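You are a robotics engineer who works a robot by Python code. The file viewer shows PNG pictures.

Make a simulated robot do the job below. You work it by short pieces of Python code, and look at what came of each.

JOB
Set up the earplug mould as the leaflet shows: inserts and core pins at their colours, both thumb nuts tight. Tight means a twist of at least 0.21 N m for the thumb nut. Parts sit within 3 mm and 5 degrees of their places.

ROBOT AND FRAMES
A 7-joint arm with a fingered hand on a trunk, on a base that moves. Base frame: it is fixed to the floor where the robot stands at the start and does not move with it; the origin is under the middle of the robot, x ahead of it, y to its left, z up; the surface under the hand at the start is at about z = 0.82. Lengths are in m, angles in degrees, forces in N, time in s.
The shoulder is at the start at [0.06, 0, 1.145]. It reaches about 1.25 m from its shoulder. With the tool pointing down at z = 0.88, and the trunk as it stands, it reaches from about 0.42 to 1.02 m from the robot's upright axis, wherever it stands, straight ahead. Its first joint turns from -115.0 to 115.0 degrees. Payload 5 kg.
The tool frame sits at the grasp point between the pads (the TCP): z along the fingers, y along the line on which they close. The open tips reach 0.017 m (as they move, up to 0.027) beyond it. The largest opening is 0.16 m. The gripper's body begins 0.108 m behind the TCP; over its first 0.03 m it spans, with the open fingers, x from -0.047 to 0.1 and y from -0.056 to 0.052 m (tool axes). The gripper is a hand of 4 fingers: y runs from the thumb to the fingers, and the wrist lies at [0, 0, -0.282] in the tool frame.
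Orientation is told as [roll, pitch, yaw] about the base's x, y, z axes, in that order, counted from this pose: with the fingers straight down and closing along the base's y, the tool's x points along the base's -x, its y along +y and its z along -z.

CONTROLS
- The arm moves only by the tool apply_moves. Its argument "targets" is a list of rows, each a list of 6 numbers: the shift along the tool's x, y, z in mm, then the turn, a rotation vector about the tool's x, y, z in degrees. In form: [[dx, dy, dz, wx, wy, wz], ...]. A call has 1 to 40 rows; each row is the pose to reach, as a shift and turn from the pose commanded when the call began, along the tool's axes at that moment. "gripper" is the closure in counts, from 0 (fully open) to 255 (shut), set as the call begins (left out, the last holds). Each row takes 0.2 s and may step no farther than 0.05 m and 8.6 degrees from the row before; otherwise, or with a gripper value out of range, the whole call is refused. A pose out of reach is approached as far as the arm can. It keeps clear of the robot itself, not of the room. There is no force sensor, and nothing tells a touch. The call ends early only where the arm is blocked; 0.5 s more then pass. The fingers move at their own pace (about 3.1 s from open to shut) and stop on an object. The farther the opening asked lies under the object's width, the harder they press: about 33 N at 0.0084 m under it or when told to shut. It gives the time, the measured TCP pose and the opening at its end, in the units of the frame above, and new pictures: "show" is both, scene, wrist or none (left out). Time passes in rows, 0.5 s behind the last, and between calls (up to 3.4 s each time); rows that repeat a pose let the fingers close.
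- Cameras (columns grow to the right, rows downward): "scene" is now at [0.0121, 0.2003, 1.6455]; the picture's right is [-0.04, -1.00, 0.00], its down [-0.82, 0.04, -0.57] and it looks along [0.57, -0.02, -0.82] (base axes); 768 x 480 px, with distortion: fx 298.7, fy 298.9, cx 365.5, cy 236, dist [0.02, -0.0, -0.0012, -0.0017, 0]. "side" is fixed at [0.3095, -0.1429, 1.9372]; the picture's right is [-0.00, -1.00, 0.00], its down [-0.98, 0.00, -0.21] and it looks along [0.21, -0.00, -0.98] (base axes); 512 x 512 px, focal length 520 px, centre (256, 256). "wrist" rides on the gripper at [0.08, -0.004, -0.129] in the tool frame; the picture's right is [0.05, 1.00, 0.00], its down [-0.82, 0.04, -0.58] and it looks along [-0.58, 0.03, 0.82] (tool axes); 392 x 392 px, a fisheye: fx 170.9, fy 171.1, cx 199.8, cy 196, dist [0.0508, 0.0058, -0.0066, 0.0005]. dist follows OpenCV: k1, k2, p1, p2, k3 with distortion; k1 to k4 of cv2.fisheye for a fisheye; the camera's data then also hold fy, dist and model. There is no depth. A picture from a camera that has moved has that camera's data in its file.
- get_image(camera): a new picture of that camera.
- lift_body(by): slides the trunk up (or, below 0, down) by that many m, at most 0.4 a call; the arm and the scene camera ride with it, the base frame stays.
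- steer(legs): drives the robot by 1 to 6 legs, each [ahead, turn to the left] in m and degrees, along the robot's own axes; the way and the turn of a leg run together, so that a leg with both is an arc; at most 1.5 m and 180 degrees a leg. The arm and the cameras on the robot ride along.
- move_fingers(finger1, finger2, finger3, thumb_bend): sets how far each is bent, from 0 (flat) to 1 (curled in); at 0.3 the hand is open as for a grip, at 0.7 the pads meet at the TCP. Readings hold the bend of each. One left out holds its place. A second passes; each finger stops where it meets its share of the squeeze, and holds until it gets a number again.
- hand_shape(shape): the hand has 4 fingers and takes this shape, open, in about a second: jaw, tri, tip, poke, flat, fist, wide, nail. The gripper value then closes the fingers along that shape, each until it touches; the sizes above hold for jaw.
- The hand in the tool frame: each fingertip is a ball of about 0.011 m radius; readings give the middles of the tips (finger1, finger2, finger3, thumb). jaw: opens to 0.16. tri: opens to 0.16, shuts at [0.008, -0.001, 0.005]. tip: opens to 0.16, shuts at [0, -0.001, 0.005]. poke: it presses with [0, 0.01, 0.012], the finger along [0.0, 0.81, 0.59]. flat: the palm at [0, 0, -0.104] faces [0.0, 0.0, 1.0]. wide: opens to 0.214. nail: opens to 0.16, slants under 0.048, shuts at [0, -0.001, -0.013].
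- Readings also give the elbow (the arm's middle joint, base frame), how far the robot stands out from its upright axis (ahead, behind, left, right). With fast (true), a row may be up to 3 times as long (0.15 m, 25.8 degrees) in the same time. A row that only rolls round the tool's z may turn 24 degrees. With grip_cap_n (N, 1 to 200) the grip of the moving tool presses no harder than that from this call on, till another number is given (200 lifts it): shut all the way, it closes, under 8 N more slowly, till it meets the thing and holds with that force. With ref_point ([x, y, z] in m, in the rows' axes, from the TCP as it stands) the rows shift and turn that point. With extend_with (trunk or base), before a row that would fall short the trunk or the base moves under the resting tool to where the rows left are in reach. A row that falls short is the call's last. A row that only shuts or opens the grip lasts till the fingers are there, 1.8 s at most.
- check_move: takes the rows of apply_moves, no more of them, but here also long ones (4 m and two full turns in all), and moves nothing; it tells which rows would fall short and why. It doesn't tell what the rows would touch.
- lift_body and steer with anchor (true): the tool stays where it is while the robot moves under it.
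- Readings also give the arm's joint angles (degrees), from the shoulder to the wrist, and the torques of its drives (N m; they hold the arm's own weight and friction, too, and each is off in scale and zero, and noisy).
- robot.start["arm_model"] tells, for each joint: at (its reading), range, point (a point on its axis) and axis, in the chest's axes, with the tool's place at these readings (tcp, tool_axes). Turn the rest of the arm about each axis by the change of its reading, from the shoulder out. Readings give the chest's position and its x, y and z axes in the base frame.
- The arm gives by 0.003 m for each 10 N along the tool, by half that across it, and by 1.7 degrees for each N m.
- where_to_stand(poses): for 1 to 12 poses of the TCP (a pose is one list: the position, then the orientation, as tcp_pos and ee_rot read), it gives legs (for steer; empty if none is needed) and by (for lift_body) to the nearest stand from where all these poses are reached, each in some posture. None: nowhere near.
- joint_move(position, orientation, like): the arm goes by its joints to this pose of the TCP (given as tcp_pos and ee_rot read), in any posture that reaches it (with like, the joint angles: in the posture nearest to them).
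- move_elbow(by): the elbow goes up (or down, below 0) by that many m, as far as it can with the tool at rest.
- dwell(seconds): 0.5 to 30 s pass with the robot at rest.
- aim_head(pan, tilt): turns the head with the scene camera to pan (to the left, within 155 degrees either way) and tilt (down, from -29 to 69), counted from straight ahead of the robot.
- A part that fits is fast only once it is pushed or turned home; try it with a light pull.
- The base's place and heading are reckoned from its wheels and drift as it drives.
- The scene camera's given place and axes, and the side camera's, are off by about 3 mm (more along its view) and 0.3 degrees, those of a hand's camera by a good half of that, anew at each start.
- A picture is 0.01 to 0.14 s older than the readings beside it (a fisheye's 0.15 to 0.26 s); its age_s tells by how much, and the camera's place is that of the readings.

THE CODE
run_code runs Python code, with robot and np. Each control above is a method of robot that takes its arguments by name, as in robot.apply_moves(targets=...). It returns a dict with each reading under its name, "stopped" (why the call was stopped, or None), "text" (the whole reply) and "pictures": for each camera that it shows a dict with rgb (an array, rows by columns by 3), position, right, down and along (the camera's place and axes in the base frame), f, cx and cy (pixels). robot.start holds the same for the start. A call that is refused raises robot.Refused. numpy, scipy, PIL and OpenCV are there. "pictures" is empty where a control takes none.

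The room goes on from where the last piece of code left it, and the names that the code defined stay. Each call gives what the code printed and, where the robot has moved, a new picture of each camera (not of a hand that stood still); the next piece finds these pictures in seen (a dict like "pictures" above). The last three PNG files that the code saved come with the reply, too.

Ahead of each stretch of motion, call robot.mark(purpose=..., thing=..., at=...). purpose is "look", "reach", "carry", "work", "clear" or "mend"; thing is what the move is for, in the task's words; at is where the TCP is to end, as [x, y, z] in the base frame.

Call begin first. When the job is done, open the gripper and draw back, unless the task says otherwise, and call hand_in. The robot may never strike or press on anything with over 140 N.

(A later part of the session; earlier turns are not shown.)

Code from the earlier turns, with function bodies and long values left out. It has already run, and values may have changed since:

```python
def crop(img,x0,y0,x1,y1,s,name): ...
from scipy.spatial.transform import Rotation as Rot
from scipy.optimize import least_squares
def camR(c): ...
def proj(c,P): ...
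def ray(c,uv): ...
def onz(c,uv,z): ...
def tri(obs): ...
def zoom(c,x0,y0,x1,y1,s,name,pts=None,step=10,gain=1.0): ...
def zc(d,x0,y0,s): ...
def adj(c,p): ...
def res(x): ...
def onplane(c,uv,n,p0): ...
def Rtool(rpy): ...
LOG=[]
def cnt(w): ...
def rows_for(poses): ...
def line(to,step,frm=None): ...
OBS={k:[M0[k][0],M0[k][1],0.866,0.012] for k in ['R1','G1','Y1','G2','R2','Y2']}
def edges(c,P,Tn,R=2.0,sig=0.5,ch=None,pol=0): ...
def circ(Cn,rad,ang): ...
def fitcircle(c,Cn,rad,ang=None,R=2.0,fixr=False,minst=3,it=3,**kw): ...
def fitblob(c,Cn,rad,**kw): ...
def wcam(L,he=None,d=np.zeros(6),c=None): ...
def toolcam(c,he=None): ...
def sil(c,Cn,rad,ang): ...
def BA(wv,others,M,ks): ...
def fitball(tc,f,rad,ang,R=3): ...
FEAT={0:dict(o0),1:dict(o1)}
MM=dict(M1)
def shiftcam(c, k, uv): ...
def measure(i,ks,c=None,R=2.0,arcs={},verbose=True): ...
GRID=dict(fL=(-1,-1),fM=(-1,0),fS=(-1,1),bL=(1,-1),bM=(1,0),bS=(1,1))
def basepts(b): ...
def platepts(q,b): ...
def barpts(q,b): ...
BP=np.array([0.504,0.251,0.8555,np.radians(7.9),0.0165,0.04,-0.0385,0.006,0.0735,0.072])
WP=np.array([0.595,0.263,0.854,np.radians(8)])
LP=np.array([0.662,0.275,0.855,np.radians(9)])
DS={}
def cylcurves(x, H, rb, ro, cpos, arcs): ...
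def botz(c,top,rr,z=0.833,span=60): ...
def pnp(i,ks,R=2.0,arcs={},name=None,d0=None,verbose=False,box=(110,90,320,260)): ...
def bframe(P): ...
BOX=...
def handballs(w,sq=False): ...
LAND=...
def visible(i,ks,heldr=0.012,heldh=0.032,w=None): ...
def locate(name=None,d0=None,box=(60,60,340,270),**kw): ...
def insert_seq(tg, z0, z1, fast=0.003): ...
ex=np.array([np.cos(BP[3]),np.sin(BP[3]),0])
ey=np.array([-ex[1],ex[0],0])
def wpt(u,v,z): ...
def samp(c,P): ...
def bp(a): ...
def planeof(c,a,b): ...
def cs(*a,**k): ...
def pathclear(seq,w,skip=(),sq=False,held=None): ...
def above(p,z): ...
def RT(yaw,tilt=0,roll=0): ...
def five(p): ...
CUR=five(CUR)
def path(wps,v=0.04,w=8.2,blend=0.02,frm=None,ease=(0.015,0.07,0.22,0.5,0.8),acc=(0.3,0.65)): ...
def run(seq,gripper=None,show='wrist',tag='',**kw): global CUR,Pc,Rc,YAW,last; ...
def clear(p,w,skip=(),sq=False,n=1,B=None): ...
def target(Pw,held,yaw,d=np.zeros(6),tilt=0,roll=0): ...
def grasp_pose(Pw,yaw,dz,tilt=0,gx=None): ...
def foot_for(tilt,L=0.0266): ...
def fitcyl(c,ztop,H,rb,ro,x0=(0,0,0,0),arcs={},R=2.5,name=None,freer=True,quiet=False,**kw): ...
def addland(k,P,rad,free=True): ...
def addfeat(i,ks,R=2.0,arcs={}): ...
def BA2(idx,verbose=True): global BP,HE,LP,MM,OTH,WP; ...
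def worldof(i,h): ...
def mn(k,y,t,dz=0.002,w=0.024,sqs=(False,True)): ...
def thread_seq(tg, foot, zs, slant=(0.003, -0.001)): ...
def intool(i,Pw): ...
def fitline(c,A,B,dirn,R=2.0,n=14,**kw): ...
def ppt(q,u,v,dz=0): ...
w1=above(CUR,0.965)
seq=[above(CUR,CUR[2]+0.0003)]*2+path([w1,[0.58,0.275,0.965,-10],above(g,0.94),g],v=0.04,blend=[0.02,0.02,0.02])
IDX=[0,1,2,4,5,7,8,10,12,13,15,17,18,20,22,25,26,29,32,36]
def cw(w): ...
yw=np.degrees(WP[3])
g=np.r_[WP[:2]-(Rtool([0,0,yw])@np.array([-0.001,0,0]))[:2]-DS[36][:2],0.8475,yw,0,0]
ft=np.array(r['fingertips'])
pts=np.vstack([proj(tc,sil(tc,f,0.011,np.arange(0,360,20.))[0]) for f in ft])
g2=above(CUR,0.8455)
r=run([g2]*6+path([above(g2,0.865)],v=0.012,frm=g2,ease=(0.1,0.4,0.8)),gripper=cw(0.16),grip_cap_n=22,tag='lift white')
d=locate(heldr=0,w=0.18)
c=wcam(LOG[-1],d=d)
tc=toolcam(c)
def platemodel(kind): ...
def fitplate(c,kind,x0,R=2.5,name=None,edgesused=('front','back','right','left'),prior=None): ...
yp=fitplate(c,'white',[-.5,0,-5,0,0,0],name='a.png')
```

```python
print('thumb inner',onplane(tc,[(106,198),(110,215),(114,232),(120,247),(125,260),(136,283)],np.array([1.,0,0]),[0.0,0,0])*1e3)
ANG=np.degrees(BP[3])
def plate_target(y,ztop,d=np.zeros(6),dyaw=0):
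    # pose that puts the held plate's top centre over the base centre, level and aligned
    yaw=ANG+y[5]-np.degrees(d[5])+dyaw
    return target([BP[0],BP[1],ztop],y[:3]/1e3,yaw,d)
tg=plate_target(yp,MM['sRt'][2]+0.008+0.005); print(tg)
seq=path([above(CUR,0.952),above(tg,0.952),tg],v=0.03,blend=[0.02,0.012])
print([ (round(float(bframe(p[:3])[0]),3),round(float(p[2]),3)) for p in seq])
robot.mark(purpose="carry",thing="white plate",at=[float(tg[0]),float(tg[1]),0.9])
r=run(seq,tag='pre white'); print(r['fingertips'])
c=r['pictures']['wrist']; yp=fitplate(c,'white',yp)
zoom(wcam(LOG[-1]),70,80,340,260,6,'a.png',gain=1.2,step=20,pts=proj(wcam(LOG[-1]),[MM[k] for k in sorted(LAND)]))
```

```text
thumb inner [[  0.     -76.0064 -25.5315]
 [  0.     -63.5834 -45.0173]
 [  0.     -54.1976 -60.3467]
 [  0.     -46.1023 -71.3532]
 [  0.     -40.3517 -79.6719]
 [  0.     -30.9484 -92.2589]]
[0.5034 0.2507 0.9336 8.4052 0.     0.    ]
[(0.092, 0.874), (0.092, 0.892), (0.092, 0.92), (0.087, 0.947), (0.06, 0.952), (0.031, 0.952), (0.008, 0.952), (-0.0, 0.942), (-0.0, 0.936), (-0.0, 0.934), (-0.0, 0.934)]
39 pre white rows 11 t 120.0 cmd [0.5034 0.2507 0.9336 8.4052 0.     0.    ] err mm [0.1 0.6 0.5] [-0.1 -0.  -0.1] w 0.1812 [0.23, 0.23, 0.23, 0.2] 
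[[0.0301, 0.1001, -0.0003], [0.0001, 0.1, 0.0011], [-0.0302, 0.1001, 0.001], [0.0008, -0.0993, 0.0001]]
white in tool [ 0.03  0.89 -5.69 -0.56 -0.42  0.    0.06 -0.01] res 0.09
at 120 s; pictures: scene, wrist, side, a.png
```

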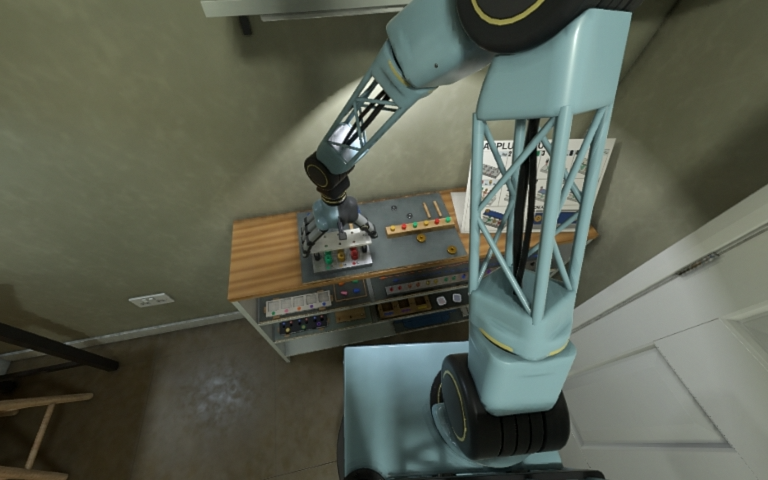

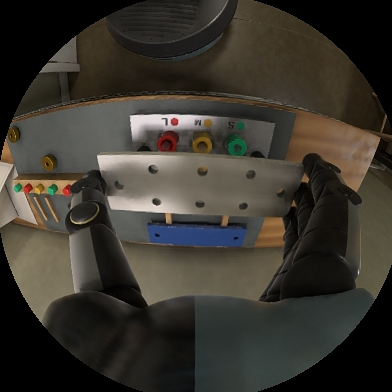

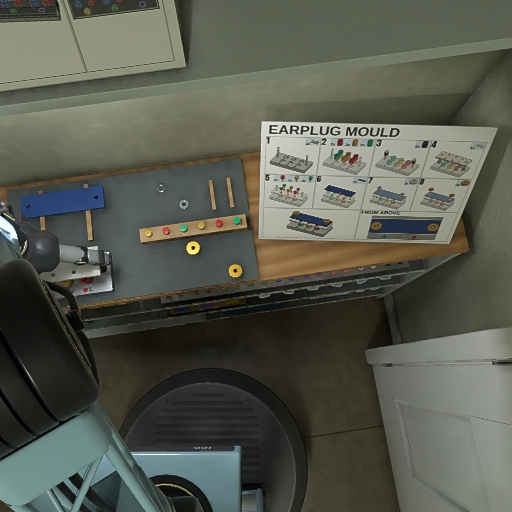

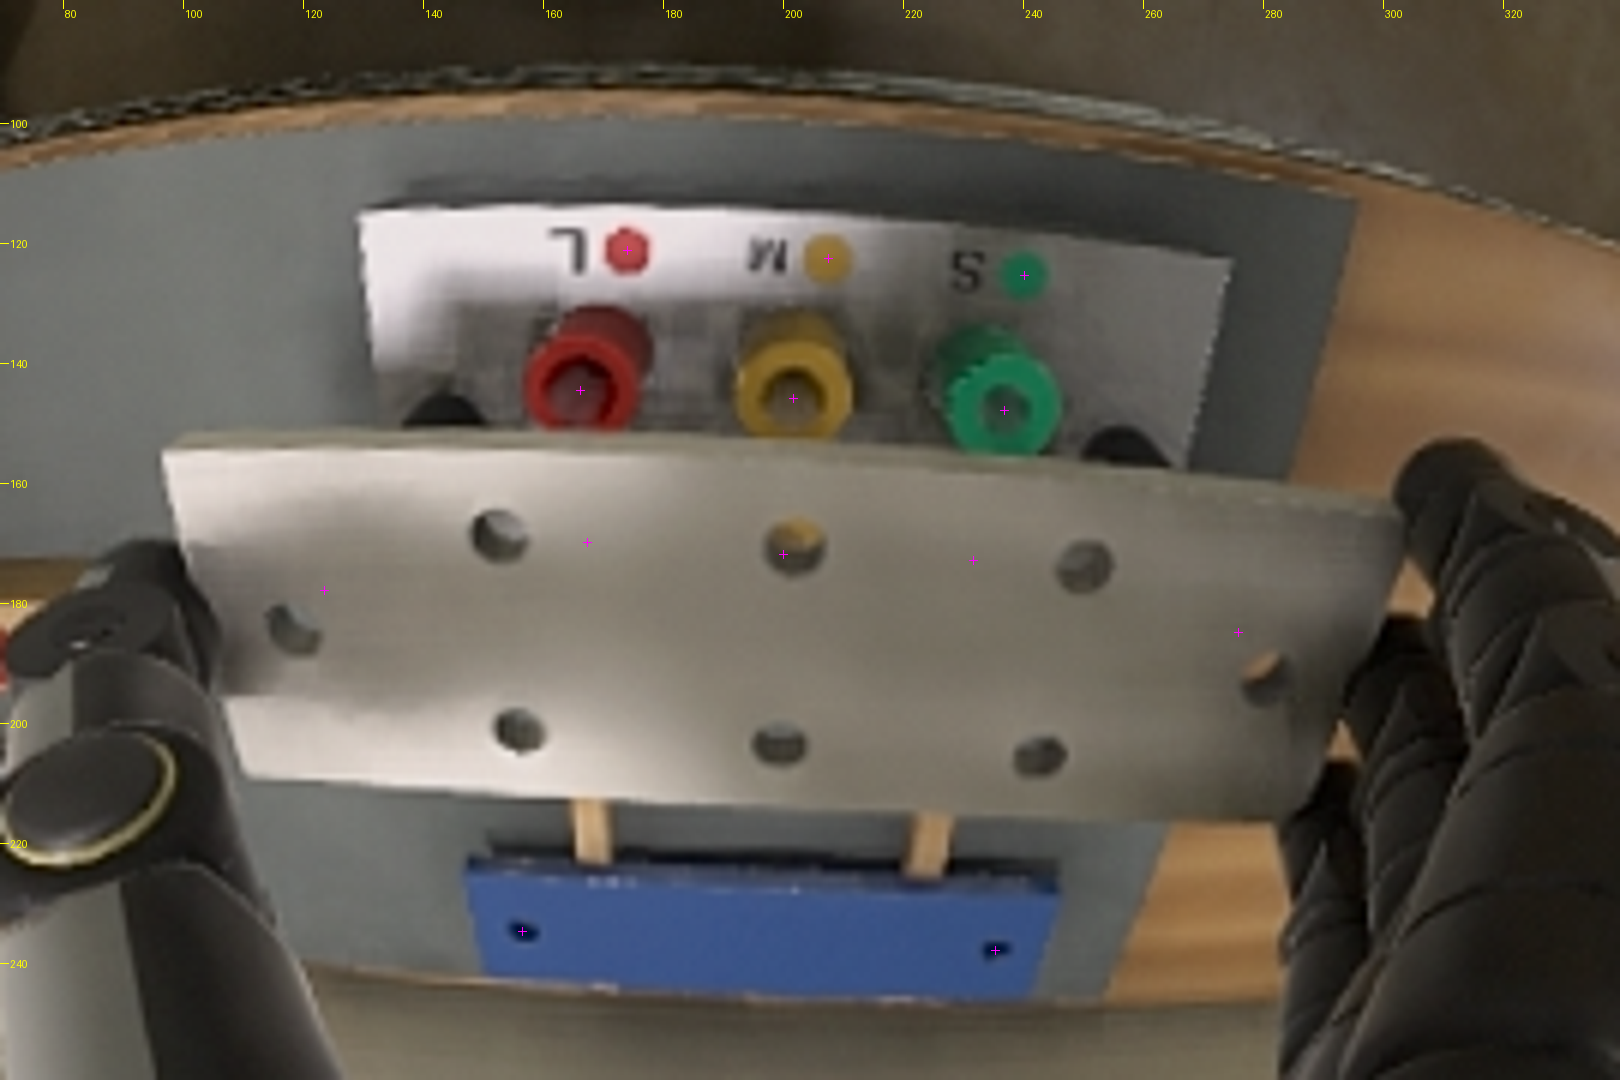

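```python
i=len(LOG)-1
d=pnp(i,['dR','dY','dG','R2p','Y2p','G2p','blR','blL','nB'])
def holes_vs_studs(i,y):
    Rm=Rot.from_rotvec(np.radians(y[3:6])).as_matrix()
    for sg,k in((-1,'sRt'),(1,'sLt')):
        e=worldof(i,y[:3]/1e3+Rm@np.array([0,sg*BP[8],0.008]))-MM[k]; print(k,'u,v,z mm',np.round([e@ex*1e3,e@ey*1e3,e[2]*1e3],2))
holes_vs_studs(i,yp)
tg=plate_target(yp,MM['sRt'][2]+0.008,d); tg[2]-=d[2]*0.5; print(tg-CUR)
seq=[above(tg,tg[2]+dz) for dz in(0.003,0.0015,0,-0.002,-0.0045,-0.007,-0.009,-0.0097,-0.010)]
r=run(seq,tag='on white'); print(r['fingertips'])
i=len(LOG)-1; d=pnp(i,['dR','dY','dG','R2p','Y2p','G2p','blR','blL','nB'],d0=d)
yq=fitplate(r['pictures']['wrist'],'white',yp); holes_vs_studs(i,yq)
c=wcam(LOG[i],d=d)
zoom(c,100,165,140,205,16,'a.png',gain=1.4,step=5,pts=proj(c,circ(MM['sRt'],.003,np.arange(0,360,45.))[0])); zoom(c,260,172,300,212,16,'b.png',gain=1.4,step=5,pts=proj(c,circ(MM['sLt'],.003,np.arange(0,360,45.))[0]))
```

```text
pose 39 [-0.13 -0.06  0.06 -0.   -0.02 -0.15] n 9 of 9 rms px 0.15 []
sRt u,v,z mm [-0.39 -0.16  4.6 ]
sLt u,v,z mm [ 0.13 -0.17  6.03]
[ 0.0002  0.0003 -0.0053  0.2008  0.      0.    ]
40 on white rows 9 t 121.9 cmd [0.5036 0.251  0.9183 8.606  0.     0.    ] err mm [ 3.   0.3 -0. ] [-0.1 -0.   0.2] w 0.1802 [0.23, 0.23, 0.23, 0.2] 
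[[0.0301, 0.1001, -0.0003], [0.0001, 0.1, 0.0011], [-0.0296, 0.0997, 0.0012], [0.0008, -0.0993, 0.0001]]
pose 40 [ 0.13 -0.1   0.05 -0.08 -0.15  0.25] n 8 of 9 rms px 0.12 ['G2p']
white in tool [-0.01  0.68 -5.37 -0.43 -0.08  0.03  0.09 -0.02] res 0.09
sRt u,v,z mm [  0.8   -0.23 -10.73]
sLt u,v,z mm [-0.18 -0.23 -9.89]
at 122 s; pictures: scene, wrist, side, a.png, b.png
```

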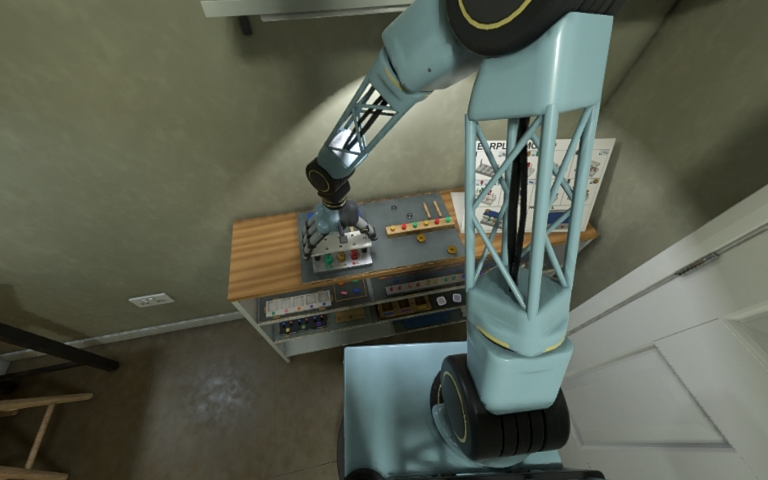

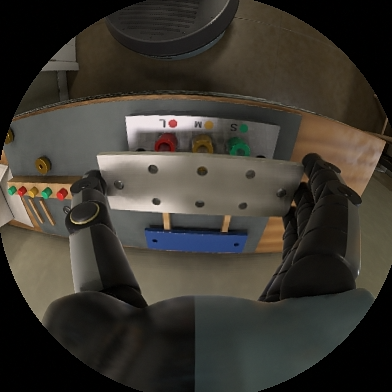

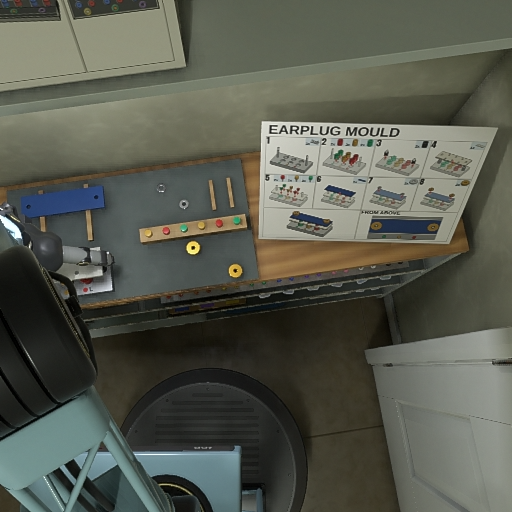

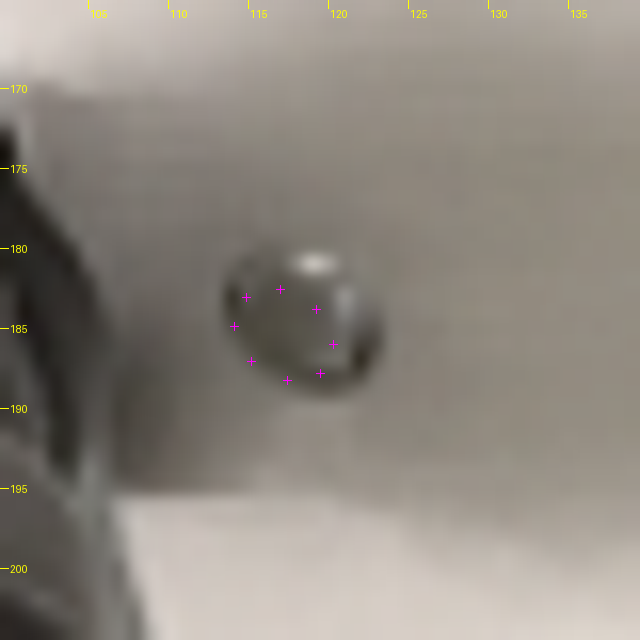

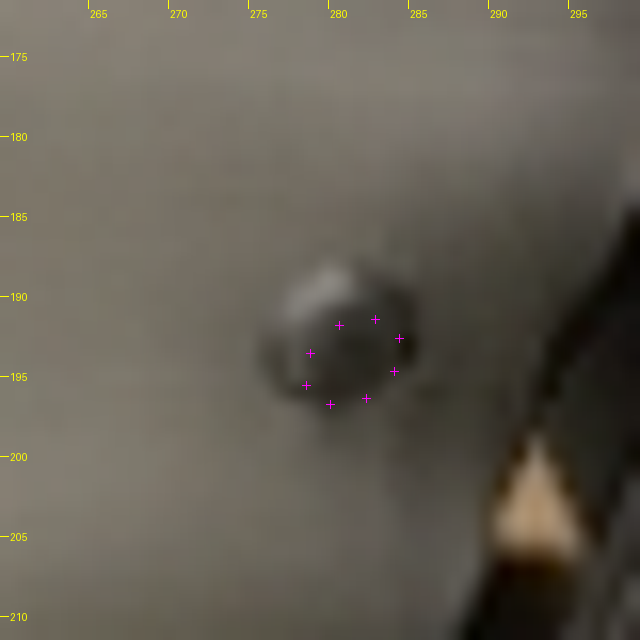

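```python
b=CUR.copy(); b[3]-=0.3; b[:3]+=-0.0003*ex+0.0002*ey
seq=[above(b,b[2]-dz) for dz in(0.002,0.005,0.008,0.010,0.0115,0.0127,0.0135,0.0138)]
r=run(seq,tag='low white'); print(r['fingertips'],r['joint torques'],LOG[-2]['r']['joint torques'])
i=len(LOG)-1; d=pnp(i,['dR','dY','dG','blR','blL','nB'],d0=d)
yq=fitplate(r['pictures']['wrist'],'white',yq,name='a.png'); holes_vs_studs(i,yq)
```

```text
41 low white rows 8 t 123.6 cmd [0.5032 0.2511 0.9045 8.306  0.     0.    ] err mm [ 1.  -0.3  0.5] [ 0.  0. -0.] w 0.1804 [0.23, 0.24, 0.24, 0.2] 
[[0.0301, 0.1001, -0.0003], [0.0001, 0.1, 0.0011], [-0.0306, 0.0989, 0.0005], [0.0008, -0.0993, 0.0001]] [0.01, -28.09, 5.33, -9.86, 0.02, 0.01, -0.2] [0.41, -28.62, 5.29, -10.1, 0.03, 0.09, -0.16]
pose 41 [ 0.49 -0.67  0.65 -0.05 -0.05  0.04] n 6 of 6 rms px 0.09 []
white in tool [ 0.    0.57 -5.42 -0.58  0.34 -0.02  0.08 -0.01] res 0.09
sRt u,v,z mm [  0.1   -0.73 -24.12]
sLt u,v,z mm [  0.32  -0.74 -22.78]
at 124 s; pictures: scene, wrist, side, a.png
```

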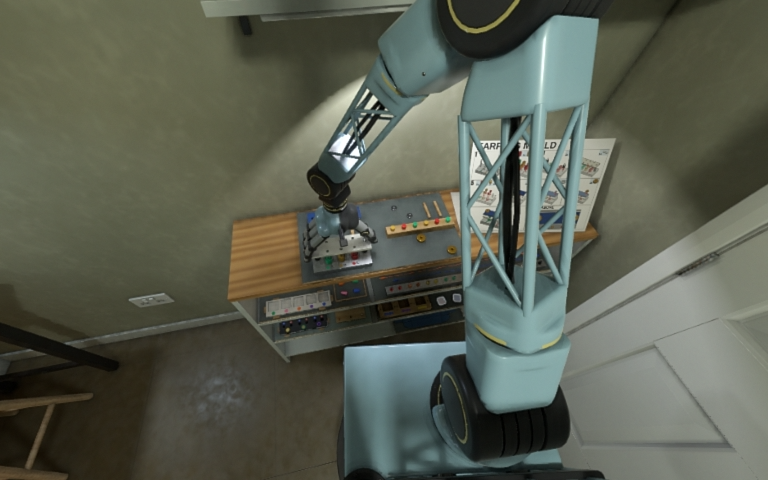

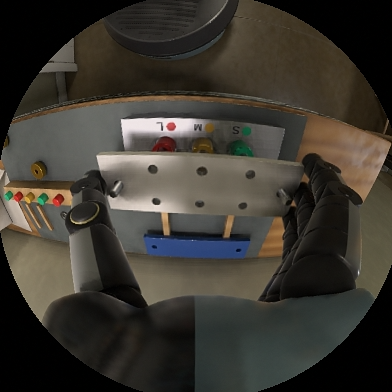

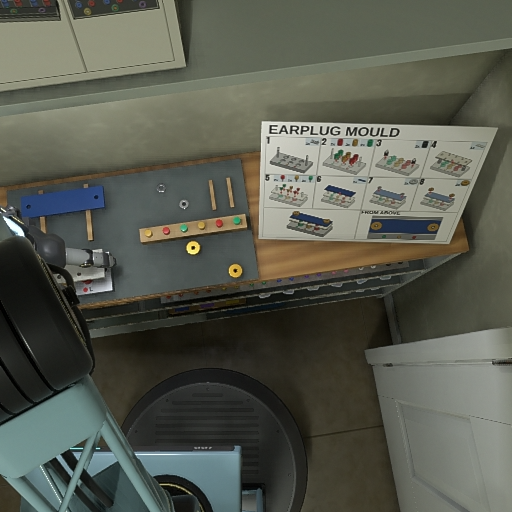

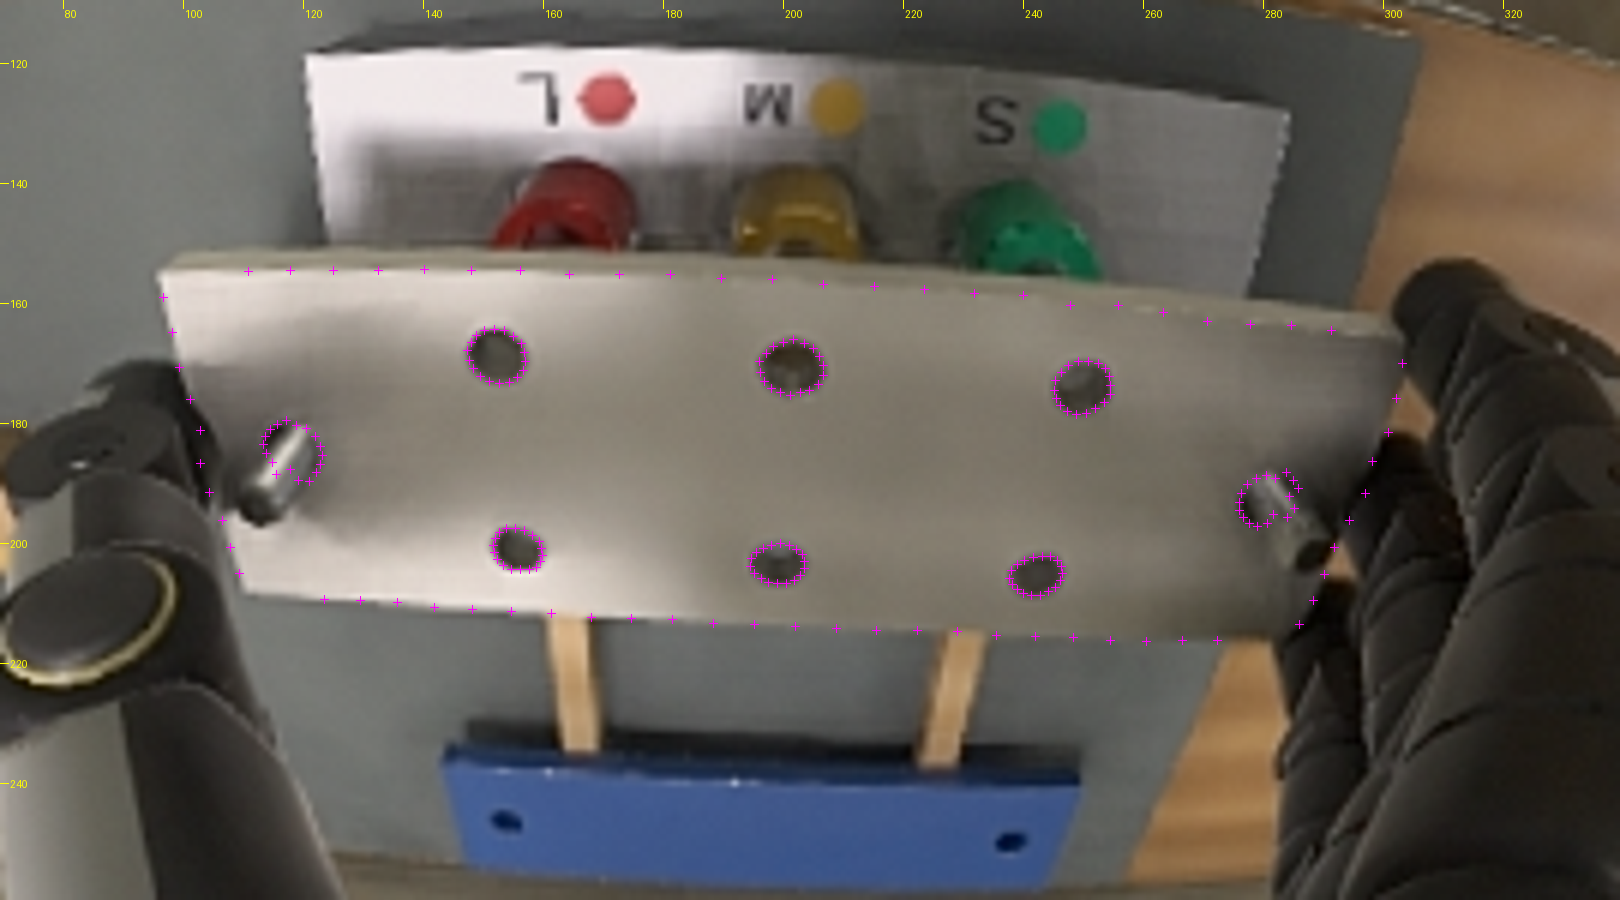

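```python
b=CUR.copy(); b[:3]+=0.0004*ey
low=above(b,b[2]-0.002)
up=above(CUR,0.945)
seq=[above(b,b[2]-0.0012),low,low,low,low]+path([up],v=0.025,frm=low)
robot.mark(purpose="clear",thing="white plate",at=up[:3].tolist())
r=run(seq,gripper=cw(0.196),tag='off white')
i=len(LOG)-1; d=pnp(i,['dR','dY','dG','blR','blL','nB','sRt','sLt'])
c=wcam(LOG[i],d=d)
x0=intool(i,[BP[0],BP[1],0.8835])*1e3
yq=fitplate(c,'white',np.r_[x0,0,0,0],name='a.png',R=3); holes_vs_studs(i,yq); print(worldof(i,yq[:3]/1e3))
```

```text
42 off white rows 11 t 126.1 cmd [0.5032 0.2511 0.945  8.306  0.     0.    ] err mm [ 2.4  0.2 -0.1] [ 0.  0. -0.] w 0.1978 [0.16, 0.16, 0.16, 0.0] 
pose 42 [-0.15 -0.64 -0.48  0.    0.04  0.07] n 8 of 8 rms px 0.24 []
white in tool [-0.55  2.04 60.54 -0.25 -0.26  0.14 -0.05  0.04] res 0.09
sRt u,v,z mm [ -0.11   0.82 -50.39]
sLt u,v,z mm [  0.44   0.82 -49.71]
[0.5033 0.2526 0.884 ]
at 126 s; pictures: scene, wrist, side, a.png
```

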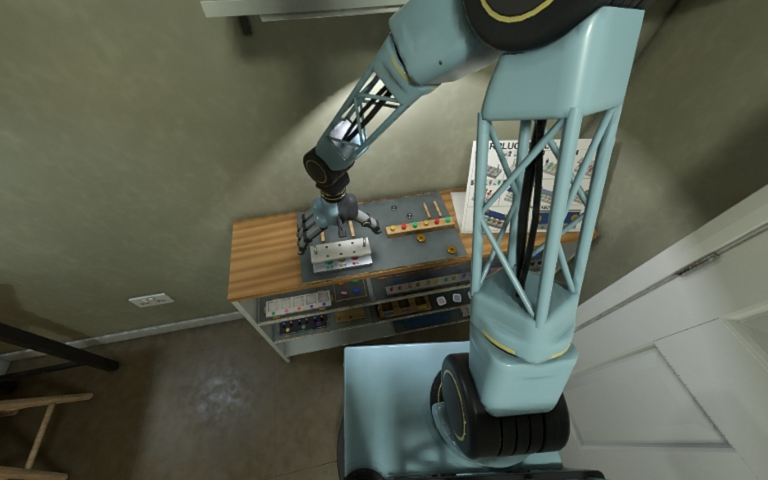

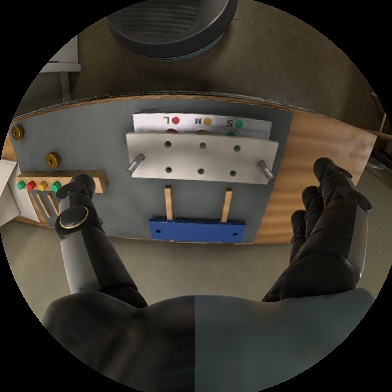

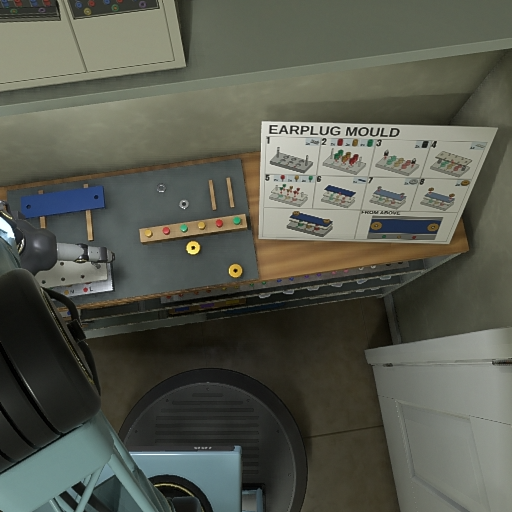

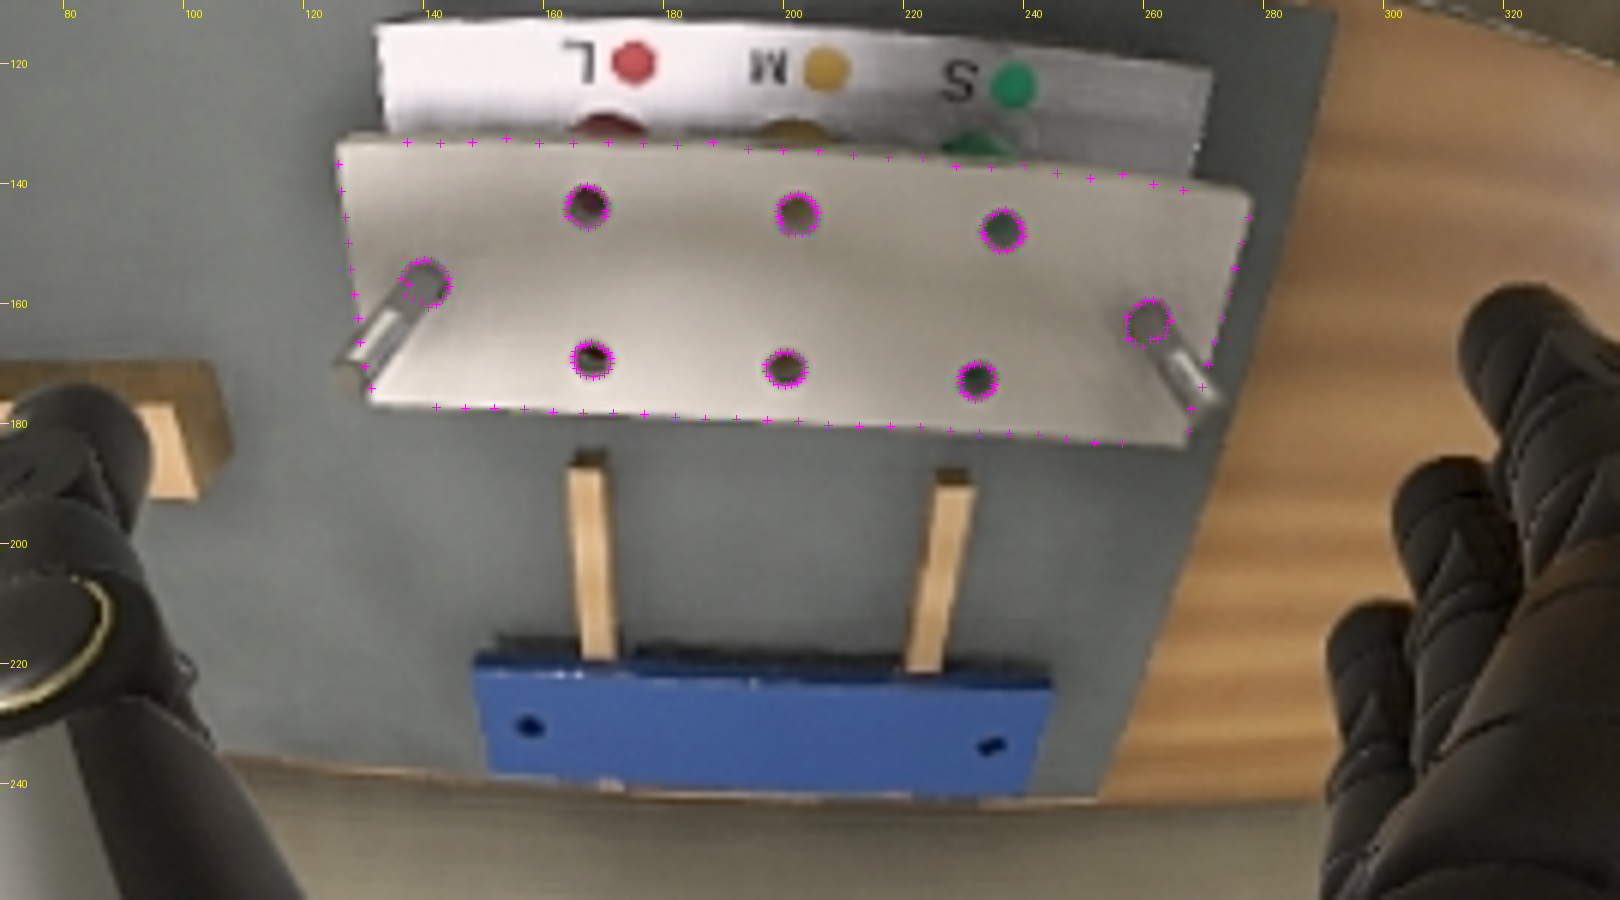

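```python
PINS=['py1','pr1','pg1','py2','pr2','pg2']; PCH=dict(y=[.3,.5,-1],r=[1,-.7,-.3],g=[-.8,1,-.2])
PV={7:['py1','pr1','pg1','py2','pr2'],4:['py1','pr1'],10:['py1','pr1','pg1'],17:['py1','pr1'],24:['py1','pr1','pr2','pg2'],28:['py2','pg1','pr1'],20:['py1','pr1'],36:['py1'],1:['pg1','py2','pr2'],2:['py1','py2','pr2']}
def fithead(i,k,verbose=True):
    c=wcam(LOG[i],d=DS[i]); top=MM[k].copy(); a0=np.degrees(np.arctan2(*(c['position']-top)[[1,0]]))
    x=np.array([top[0]*1e3,top[1]*1e3,856.,7.2])
    def cur(x):
        A=circ([x[0]/1e3,x[1]/1e3,top[2]],x[3]/1e3,a0+180+np.arange(-85,86,10.)); Bq=circ([x[0]/1e3,x[1]/1e3,x[2]/1e3],x[3]/1e3,a0+np.arange(-75,76,10.)); return np.vstack([A[0],Bq[0]]),np.vstack([A[1],Bq[1]])
    for it in range(4):
        P,Tn=cur(x); uv,n,st=edges(c,P,Tn,R=1.8 if it==0 else 1.1); wt=np.minimum(st/np.median(st),1)
        s=least_squares(lambda y:np.r_[wt*((proj(c,cur(y)[0])-uv)*n).sum(1),(y[3]-7.2)*2,(y[2]-856)*0.05],x,loss='soft_l1',f_scale=.2); x=s.x
    if verbose: print(i,k,(x[:2]-top[:2]*1e3).round(1),'h',round(top[2]*1e3-x[2],1),'d',round(2*x[3],1),round(np.median(abs(s.fun)),2))
    return proj(c,[x[0]/1e3,x[1]/1e3,top[2]])[0],np.median(abs(s.fun)),uv
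for i,ks in PV.items():
    for k in ks:
        uv,e,pp=fithead(i,k)
        if e<0.16: FEAT[i][k]=uv
zoom(wcam(LOG[24]),150,190,250,250,12,'a.png',gain=1.6); zoom(wcam(LOG[7]),20,60,280,150,6,'b.png',gain=1.3)
```

```text
7 py1 [0.1 0.5] h 14.5 d 14.4 0.19
7 pr1 [ 0.9 -0.5] h 14.8 d 14.3 0.17
7 pg1 [ 0.5 -0.4] h 15.8 d 14.5 0.08
7 py2 [ 0.5 -0.6] h 13.5 d 14.7 0.08
7 pr2 [ 1.  -1.5] h 14.0 d 14.6 0.05
4 py1 [ 1.7 -1. ] h 14.5 d 14.5 0.07
4 pr1 [ 2.  -1.1] h 14.1 d 14.4 0.05
10 py1 [ 2.4 -1.2] h 14.8 d 14.4 0.04
10 pr1 [ 2.5 -1.6] h 13.9 d 14.5 0.06
10 pg1 [ 2.3 -2.1] h 14.2 d 14.3 0.07
17 py1 [ 0.2 -2.4] h 14.3 d 14.4 0.09
17 pr1 [ 0.5 -2.5] h 13.8 d 14.4 0.06
24 py1 [1.4 0.5] h 13.6 d 14.7 0.06
24 pr1 [1.8 0.1] h 14.0 d 14.3 0.05
24 pr2 [ 1.8 -1.6] h 13.9 d 14.5 0.05
24 pg2 [ 2.2 -2.4] h 14.1 d 14.4 0.06
28 py2 [ 0.8 -0. ] h 13.8 d 14.4 0.07
28 pg1 [1.1 0.2] h 14.2 d 14.0 0.06
28 pr1 [1.5 0.4] h 13.9 d 13.9 0.07
20 py1 [0.  0.1] h 14.4 d 14.5 0.24
20 pr1 [ 0.2 -0.2] h 13.4 d 15.0 0.06
36 py1 [ 0.9 -1.6] h 14.0 d 14.3 0.07
1 pg1 [ 2.6 -0.4] h 14.4 d 14.5 0.07
1 py2 [ 2.4 -1. ] h 14.1 d 14.4 0.04
1 pr2 [ 2.4 -1.1] h 13.7 d 14.4 0.05
2 py1 [3.2 0.3] h 14.1 d 14.6 0.06
2 py2 [ 3.5 -1.7] h 14.2 d 14.5 0.08
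2 pr2 [ 3.4 -2. ] h 13.8 d 14.4 0.07
at 126 s; pictures: a.png, b.png
```

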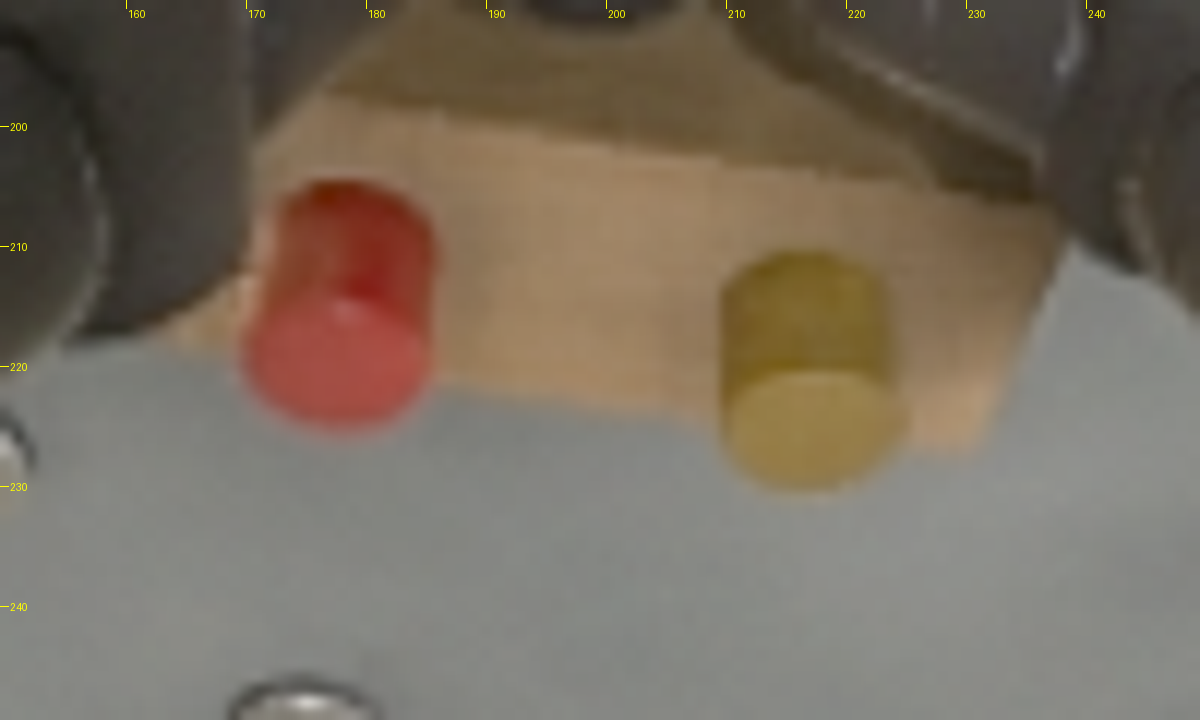

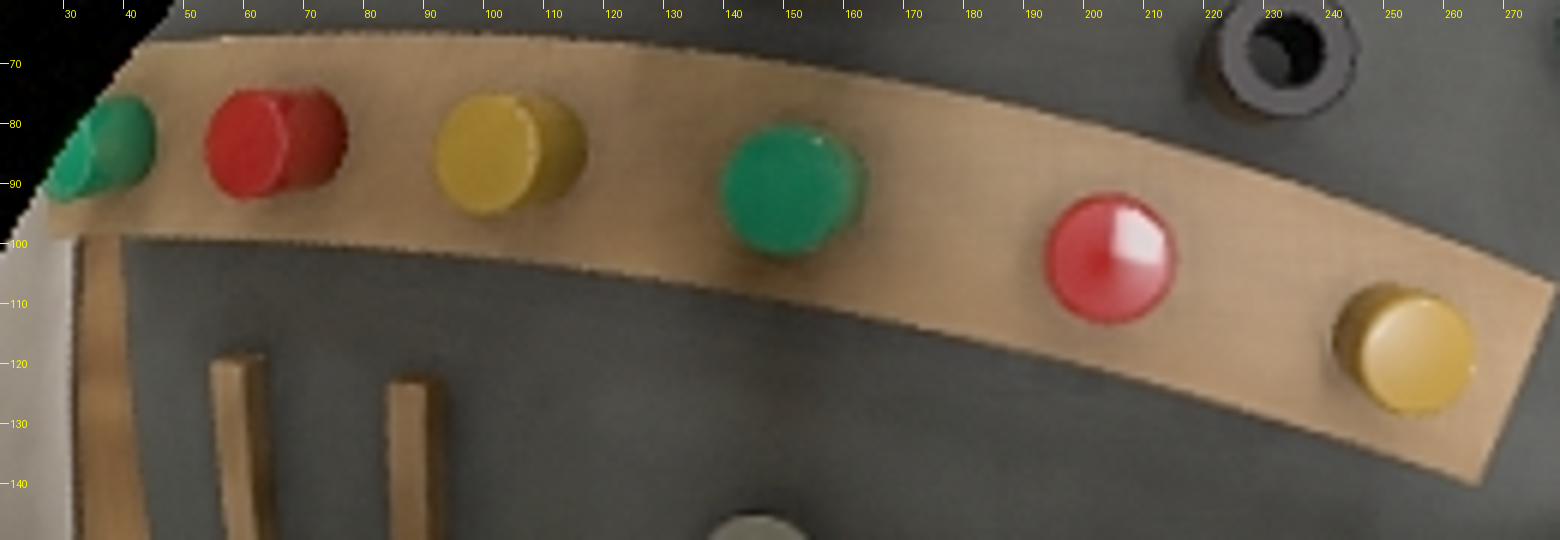

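```python
for i,ks in((7,['w2']),(20,['w1','w2']),(17,[]),(28,[])):
    for k in ks: FEAT[i][k]=fitblob(wcam(LOG[i],d=DS[i]),MM[k],.0105,R=1.5)[0]
IDX=[0,1,2,4,5,7,8,10,12,15,17,18,20,22,24,25,26,28,29,36,37]
BA2(IDX)
for k in PINS+['w1','w2','nA','nB']: print(k,MM[k],bframe(MM[k]))
i=42; d=pnp(i,['dR','dY','dG','blR','blL','nB']); c=wcam(LOG[i],d=d)
yq=fitplate(c,'white',yq); PW=np.r_[worldof(i,yq[:3]/1e3),0]; 
e=worldof(i,yq[:3]/1e3+Rot.from_rotvec(np.radians(yq[3:])).as_matrix()@[0,.1,0])-PW[:3]; PW[3]=np.arctan2(-e[0],e[1]); print(PW,np.degrees(PW[3]),bframe(PW[:2]))
PW[2]=BP[2]+0.0302
for k,(a,b) in GRID.items(): addland('H'+k,ppt(PW,a*BP[4],b*BP[5]),.004,free=False)
for k in('R1p','R2p','Y1p','Y2p','G1p','G2p','w1','w2'): LAND.discard(k)
for k in('R1','R2','Y1','Y2','G1','G2','spR','spL'): OBS.pop(k,None)
del BOX['white']; BOX['plate']=[-.029,.029,-.09,.091,PW[2]]; BOX['rest1']=[.065,.195,-.052,-.042,.8436]; BOX['rest2']=[.065,.195,.042,.052,.8436]
BOX['rack'][4]=MM['py1'][2]-0.014
for k in PINS: OBS[k]=[*MM[k],0.0072]
for k in PINS:
    print(k,' '.join(f"{y}:"+'%d%s'%min(clear(grasp_pose(MM[k],y,0.003),0.013 if sq else 0.024,skip=[k,'rack'],sq=sq)[0] for sq in(False,True)) for y in range(-130,131,10)))
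for k in GRID:
    print(k,' '.join(f"{y}:"+'%d%s'%min(clear([*MM['H'+k][:2],PW[2]+0.018,y],0.013 if sq else 0.022,skip=['plate'],sq=sq)[0] for sq in(False,True)) for y in range(-130,131,10)))
```

```text
HE [-0.8744  0.2942  1.1005 -0.0205 -0.0833 -0.1918] rms 0.6736901613108274
BP [ 0.5031  0.2517  0.8534  0.1472  0.0165  0.04   -0.0389  0.0061  0.074   0.0724] 8.432099574034234
WP [0.5956 0.2642 0.8513 0.1446] 8.283253846302259 LP [0.664  0.2767 0.8514 0.1427] 8.178571863009442
28 [ 0.4058  0.4604 -0.0809 -0.0409  0.0012 -0.0841]
29 [ 0.318   0.4258  0.3291  0.1358 -0.0368  0.1684]
36 [-0.3326  0.3868  1.4415 -0.1378  0.2108  0.0739]
37 [ 0.2715 -0.2538 -0.1695 -0.104   0.1539  0.0586]
py1 [0.5887 0.0827 0.8707] [ 0.0598 -0.1798]
pr1 [0.5941 0.0452 0.8706] [ 0.0597 -0.2176]
pg1 [0.5997 0.0076 0.8707] [ 0.0597 -0.2557]
py2 [ 0.6051 -0.0298  0.8707] [ 0.0596 -0.2934]
pr2 [ 0.6106 -0.0675  0.8706] [ 0.0595 -0.3315]
pg2 [ 0.6158 -0.1049  0.8707] [ 0.0592 -0.3693]
w1 [0.7017 0.0645 0.8356] [ 0.169  -0.2143]
w2 [0.6636 0.013  0.8356] [ 0.1238 -0.2597]
nA [ 0.5117 -0.1018  0.8445] [-0.0434 -0.351 ]
nB [ 0.5618 -0.0104  0.8446] [ 0.0196 -0.2679]
pose 42 [-0.15 -0.44 -1.08 -0.02 -0.02  0.02] n 6 of 6 rms px 0.07 []
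white in tool [-0.46  1.93 60.6  -0.2  -0.26  0.17 -0.05  0.04] res 0.09
[0.5033 0.2527 0.8833 0.1425] 8.162769041829705 [0.0003 0.0009]
py1 -130:8pr1 -120:12pr1 -110:16pr1 -100:19pr1 -90:22pr1 -80:23pr1 -70:20pr1 -60:17pr1 -50:13pr1 -40:9pr1 -30:4pr1 -20:0pr1 -10:-5pr1 0:-8pr1 10:-11plate 20:-11plate 30:-6plate 40:-7plate 50:-11plate 60:-6plate 70:-1plate 80:15pr1 90:19pr1 100:22pr1 110:19pr1 120:16pr1 130:12pr1
pr1 -130:4py1 -120:8py1 -110:12py1 -100:15py1 -90:19py1 -80:22py1 -70:19py1 -60:16py1 -50:12py1 -40:9py1 -30:4py1 -20:0py1 -10:-5pg1 0:-8pg1 10:-9pg1 20:-8pg1 30:-5pg1 40:-3plate 50:4pg1 60:8pg1 70:12pg1 80:15pg1 90:19pg1 100:22pg1 110:19pg1 120:16pg1 130:13pg1
pg1 -130:4pr1 -120:8pr1 -110:12pr1 -100:15pr1 -90:14nB -80:13nB -70:13nB -60:13nB -50:13nB -40:9pr1 -30:4py2 -20:0py2 -10:-5py2 0:-8py2 10:-9py2 20:-8py2 30:-5py2 40:-1py2 50:4py2 60:8py2 70:12py2 80:15nB 90:13nB 100:13nB 110:13nB 120:13nB 130:12py2
py2 -130:4pg1 -120:8pg1 -110:12pg1 -100:14nB -90:15nB -80:17nB -70:19nB -60:16pg1 -50:12pg1 -40:8pg1 -30:4pg1 -20:0pg1 -10:-7py1 0:-8pr2 10:-9pr2 20:-8pr2 30:-5pr2 40:-1pr2 50:4pr2 60:8pr2 70:12pr2 80:15nB 90:16nB 100:16nA 110:14nA 120:16nA 130:13pr2
pr2 -130:1leaf -120:8py2 -110:12py2 -100:16py2 -90:19py2 -80:22py2 -70:19py2 -60:16py2 -50:13py2 -40:9pg2 -30:4pg2 -20:-1pg2 -10:-7pr1 0:-8pg2 10:-9pg2 20:-8pg2 30:-5pg2 40:-1pg2 50:4pg2 60:8pg2 70:12pg2 80:15nA 90:14nA 100:14nA 110:17nA 120:10leaf 130:9leaf
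pg2 -130:-11leaf -120:-11leaf -110:-11leaf -100:-2leaf -90:7leaf -80:13leaf -70:19pr2 -60:16pr2 -50:12pr2 -40:8pr2 -30:4pr2 -20:-1pr2 -10:-7pg1 0:-6pr2 10:-11leaf 20:-16leaf 30:-15leaf 40:-10leaf 50:-2leaf 60:6leaf 70:14nA 80:11leaf 90:8leaf 100:11leaf 110:13leaf 120:1leaf 130:-9leaf
fL -130:-6sRt -120:0sRt -110:6sRt -100:12sRt -90:16sRt -80:20sRt -70:23sRt -60:26sRt -50:24sRt -40:21sRt -30:12sLt -20:-3sLt -10:-5sLt 0:2sRt 10:-5sRt 20:-11sRt 30:-16sRt 40:-16sRt 50:-9sRt 60:-3sRt 70:3sRt 80:9sRt 90:14sRt 100:18sRt 110:22sRt 120:25sRt 130:25sRt
fM -130:6sRt -120:17sRt -110:30sRt -100:31base -90:31base -80:31base -70:31base -60:31base -50:26sLt -40:14sLt -30:4sLt -20:2sLt -10:10sLt 0:12sLt 10:3sLt 20:3sLt 30:9sRt 40:14sRt 50:22sRt 60:30sRt 70:31base 80:31base 90:31base 100:31base 110:31base 120:31base 130:31base
fS -130:17sLt -120:21sLt -110:24sLt -100:24sLt -90:21sLt -80:17sLt -70:13sLt -60:9sLt -50:3sLt -40:-3sLt -30:-9sLt -20:-13sLt -10:-12sLt 0:-6sLt 10:0sLt 20:6sLt 30:11sLt 40:15sLt 50:19sLt 60:22sLt 70:25sLt 80:22sLt 90:19sLt 100:15sLt 110:11sLt 120:6sLt 130:0sLt
bL -130:20sRt -120:24sRt -110:26sRt -100:24sRt -90:21sRt -80:17sRt -70:12sRt -60:7sRt -50:1sRt -40:-5sRt -30:-12sRt -20:-16sRt -10:-15sRt 0:-9sRt 10:-2sRt 20:4sRt 30:-8sLt 40:2sLt 50:17sLt 60:22sRt 70:25sRt 80:25sRt 90:22sRt 100:19sRt 110:15sRt 120:10sRt 130:4sRt
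bM -130:20sLt -120:28sLt -110:31base -100:31base -90:31base -80:31base -70:31base -60:31base -50:31base -40:27sRt -30:19sRt -20:12sRt -10:8sRt 0:2sLt 10:5sLt 20:14sLt 30:7sLt 40:2sLt 50:6sLt 60:17sLt 70:29sLt 80:31base 90:31base 100:31base 110:31base 120:31base 130:25sRt
bS -130:-11sLt -120:-5sLt -110:2sLt -100:7sLt -90:12sLt -80:17sLt -70:20sLt -60:23sLt -50:25sLt -40:22sLt -30:19sLt -20:15sLt -10:11sLt 0:5sLt 10:-1sLt 20:-7sLt 30:-13sLt 40:-13sLt 50:-8sLt 60:-2sLt 70:4sLt 80:10sLt 90:15sLt 100:19sLt 110:22sLt 120:25sLt 130:24sLt
at 126 s; pictures: none, as the robot has not moved
```

```python
ROLLP=-4.0
def pin_pose(k,yaw,ztop=0.0026):
    R=RT(yaw,0,ROLLP); return np.r_[MM[k]+[0,0,ztop-0.0046]-R@np.array([-0.0007,-0.0003,0.0046]),yaw,0,ROLLP]
g=pin_pose('py1',-60); print(g,cs(g,0.024,skip=['py1'],n=3),cs(g,0.013,skip=['py1'],sq=True,n=3))
robot.mark(purpose="reach",thing="yellow core pin",at=g[:3].tolist())
r=robot.hand_shape(shape='tip'); print(r['time_s'],r['fingertips'])
w1=above(CUR,0.962); w1[:3]+=0.02*ex-0.02*ey; w1[3]=0
seq=path([w1,above(g,0.955),g],v=0.025,w=7,blend=[0.02,0.04]); print(len(seq))
pathclear(seq[:9],0.16); pathclear(seq[:12],0.1)
if pathclear(seq,0.024,skip=['py1','rack'])>=2:
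    r=run(seq,gripper=cnt(0.024),tag='at py1'); print(r['fingertips'])
    c=wcam(LOG[-1]); d=locate(heldr=0); c=wcam(LOG[-1],d=d)
    uv,e,pp=fithead(len(LOG)-1,'py1'); print('in tool',intool(len(LOG)-1,onz(c,uv,MM['py1'][2]))*1e3)
    zoom(c,140,130,260,230,9,'a.png',pts=pp,gain=1.5)
```

```text
[  0.5883   0.0833   0.8733 -60.       0.      -4.    ] 1rack/17pr1/23mat -1rack/16pr1/23mat
127.0 [[0.0296, 0.1237, -0.0154], [-0.0005, 0.0907, 0.0059], [-0.0303, 0.1236, -0.0126], [0.0, -0.0935, 0.0049]]
17
min clearance (7, 'sLt', [0.505, 0.25, 0.946, 7.695, 0.0, 0.0])
min clearance (5, 'sRt', [0.505, 0.25, 0.946, 7.695, 0.0, 0.0])
min clearance (17, 'pr1', [0.588, 0.083, 0.873, -60.0, 0.0, -4.0])
43 at py1 rows 17 t 130.9 cmd [  0.5883   0.0833   0.8733 -60.       0.      -4.    ] err mm [ 1.1 -0.6  1.4] [-0.  -0.1 -0.2] w 0.0243 [0.01, 0.64, 0.02, 0.64] 
[[0.0302, 0.1246, -0.0154], [0.0001, 0.0218, 0.0062], [-0.0303, 0.1236, -0.0126], [0.0004, -0.0241, 0.0038]]
pose 43 [ 0.01 -0.52 -0.33 -0.04  0.02 -0.06] n 1 of 1 rms px 0.02 []
43 py1 [ 0.1 -0.4] h 13.7 d 14.5 0.05
in tool [-0.6265  0.0082  2.282 ]
at 131 s; pictures: scene, wrist, side, a.png
```

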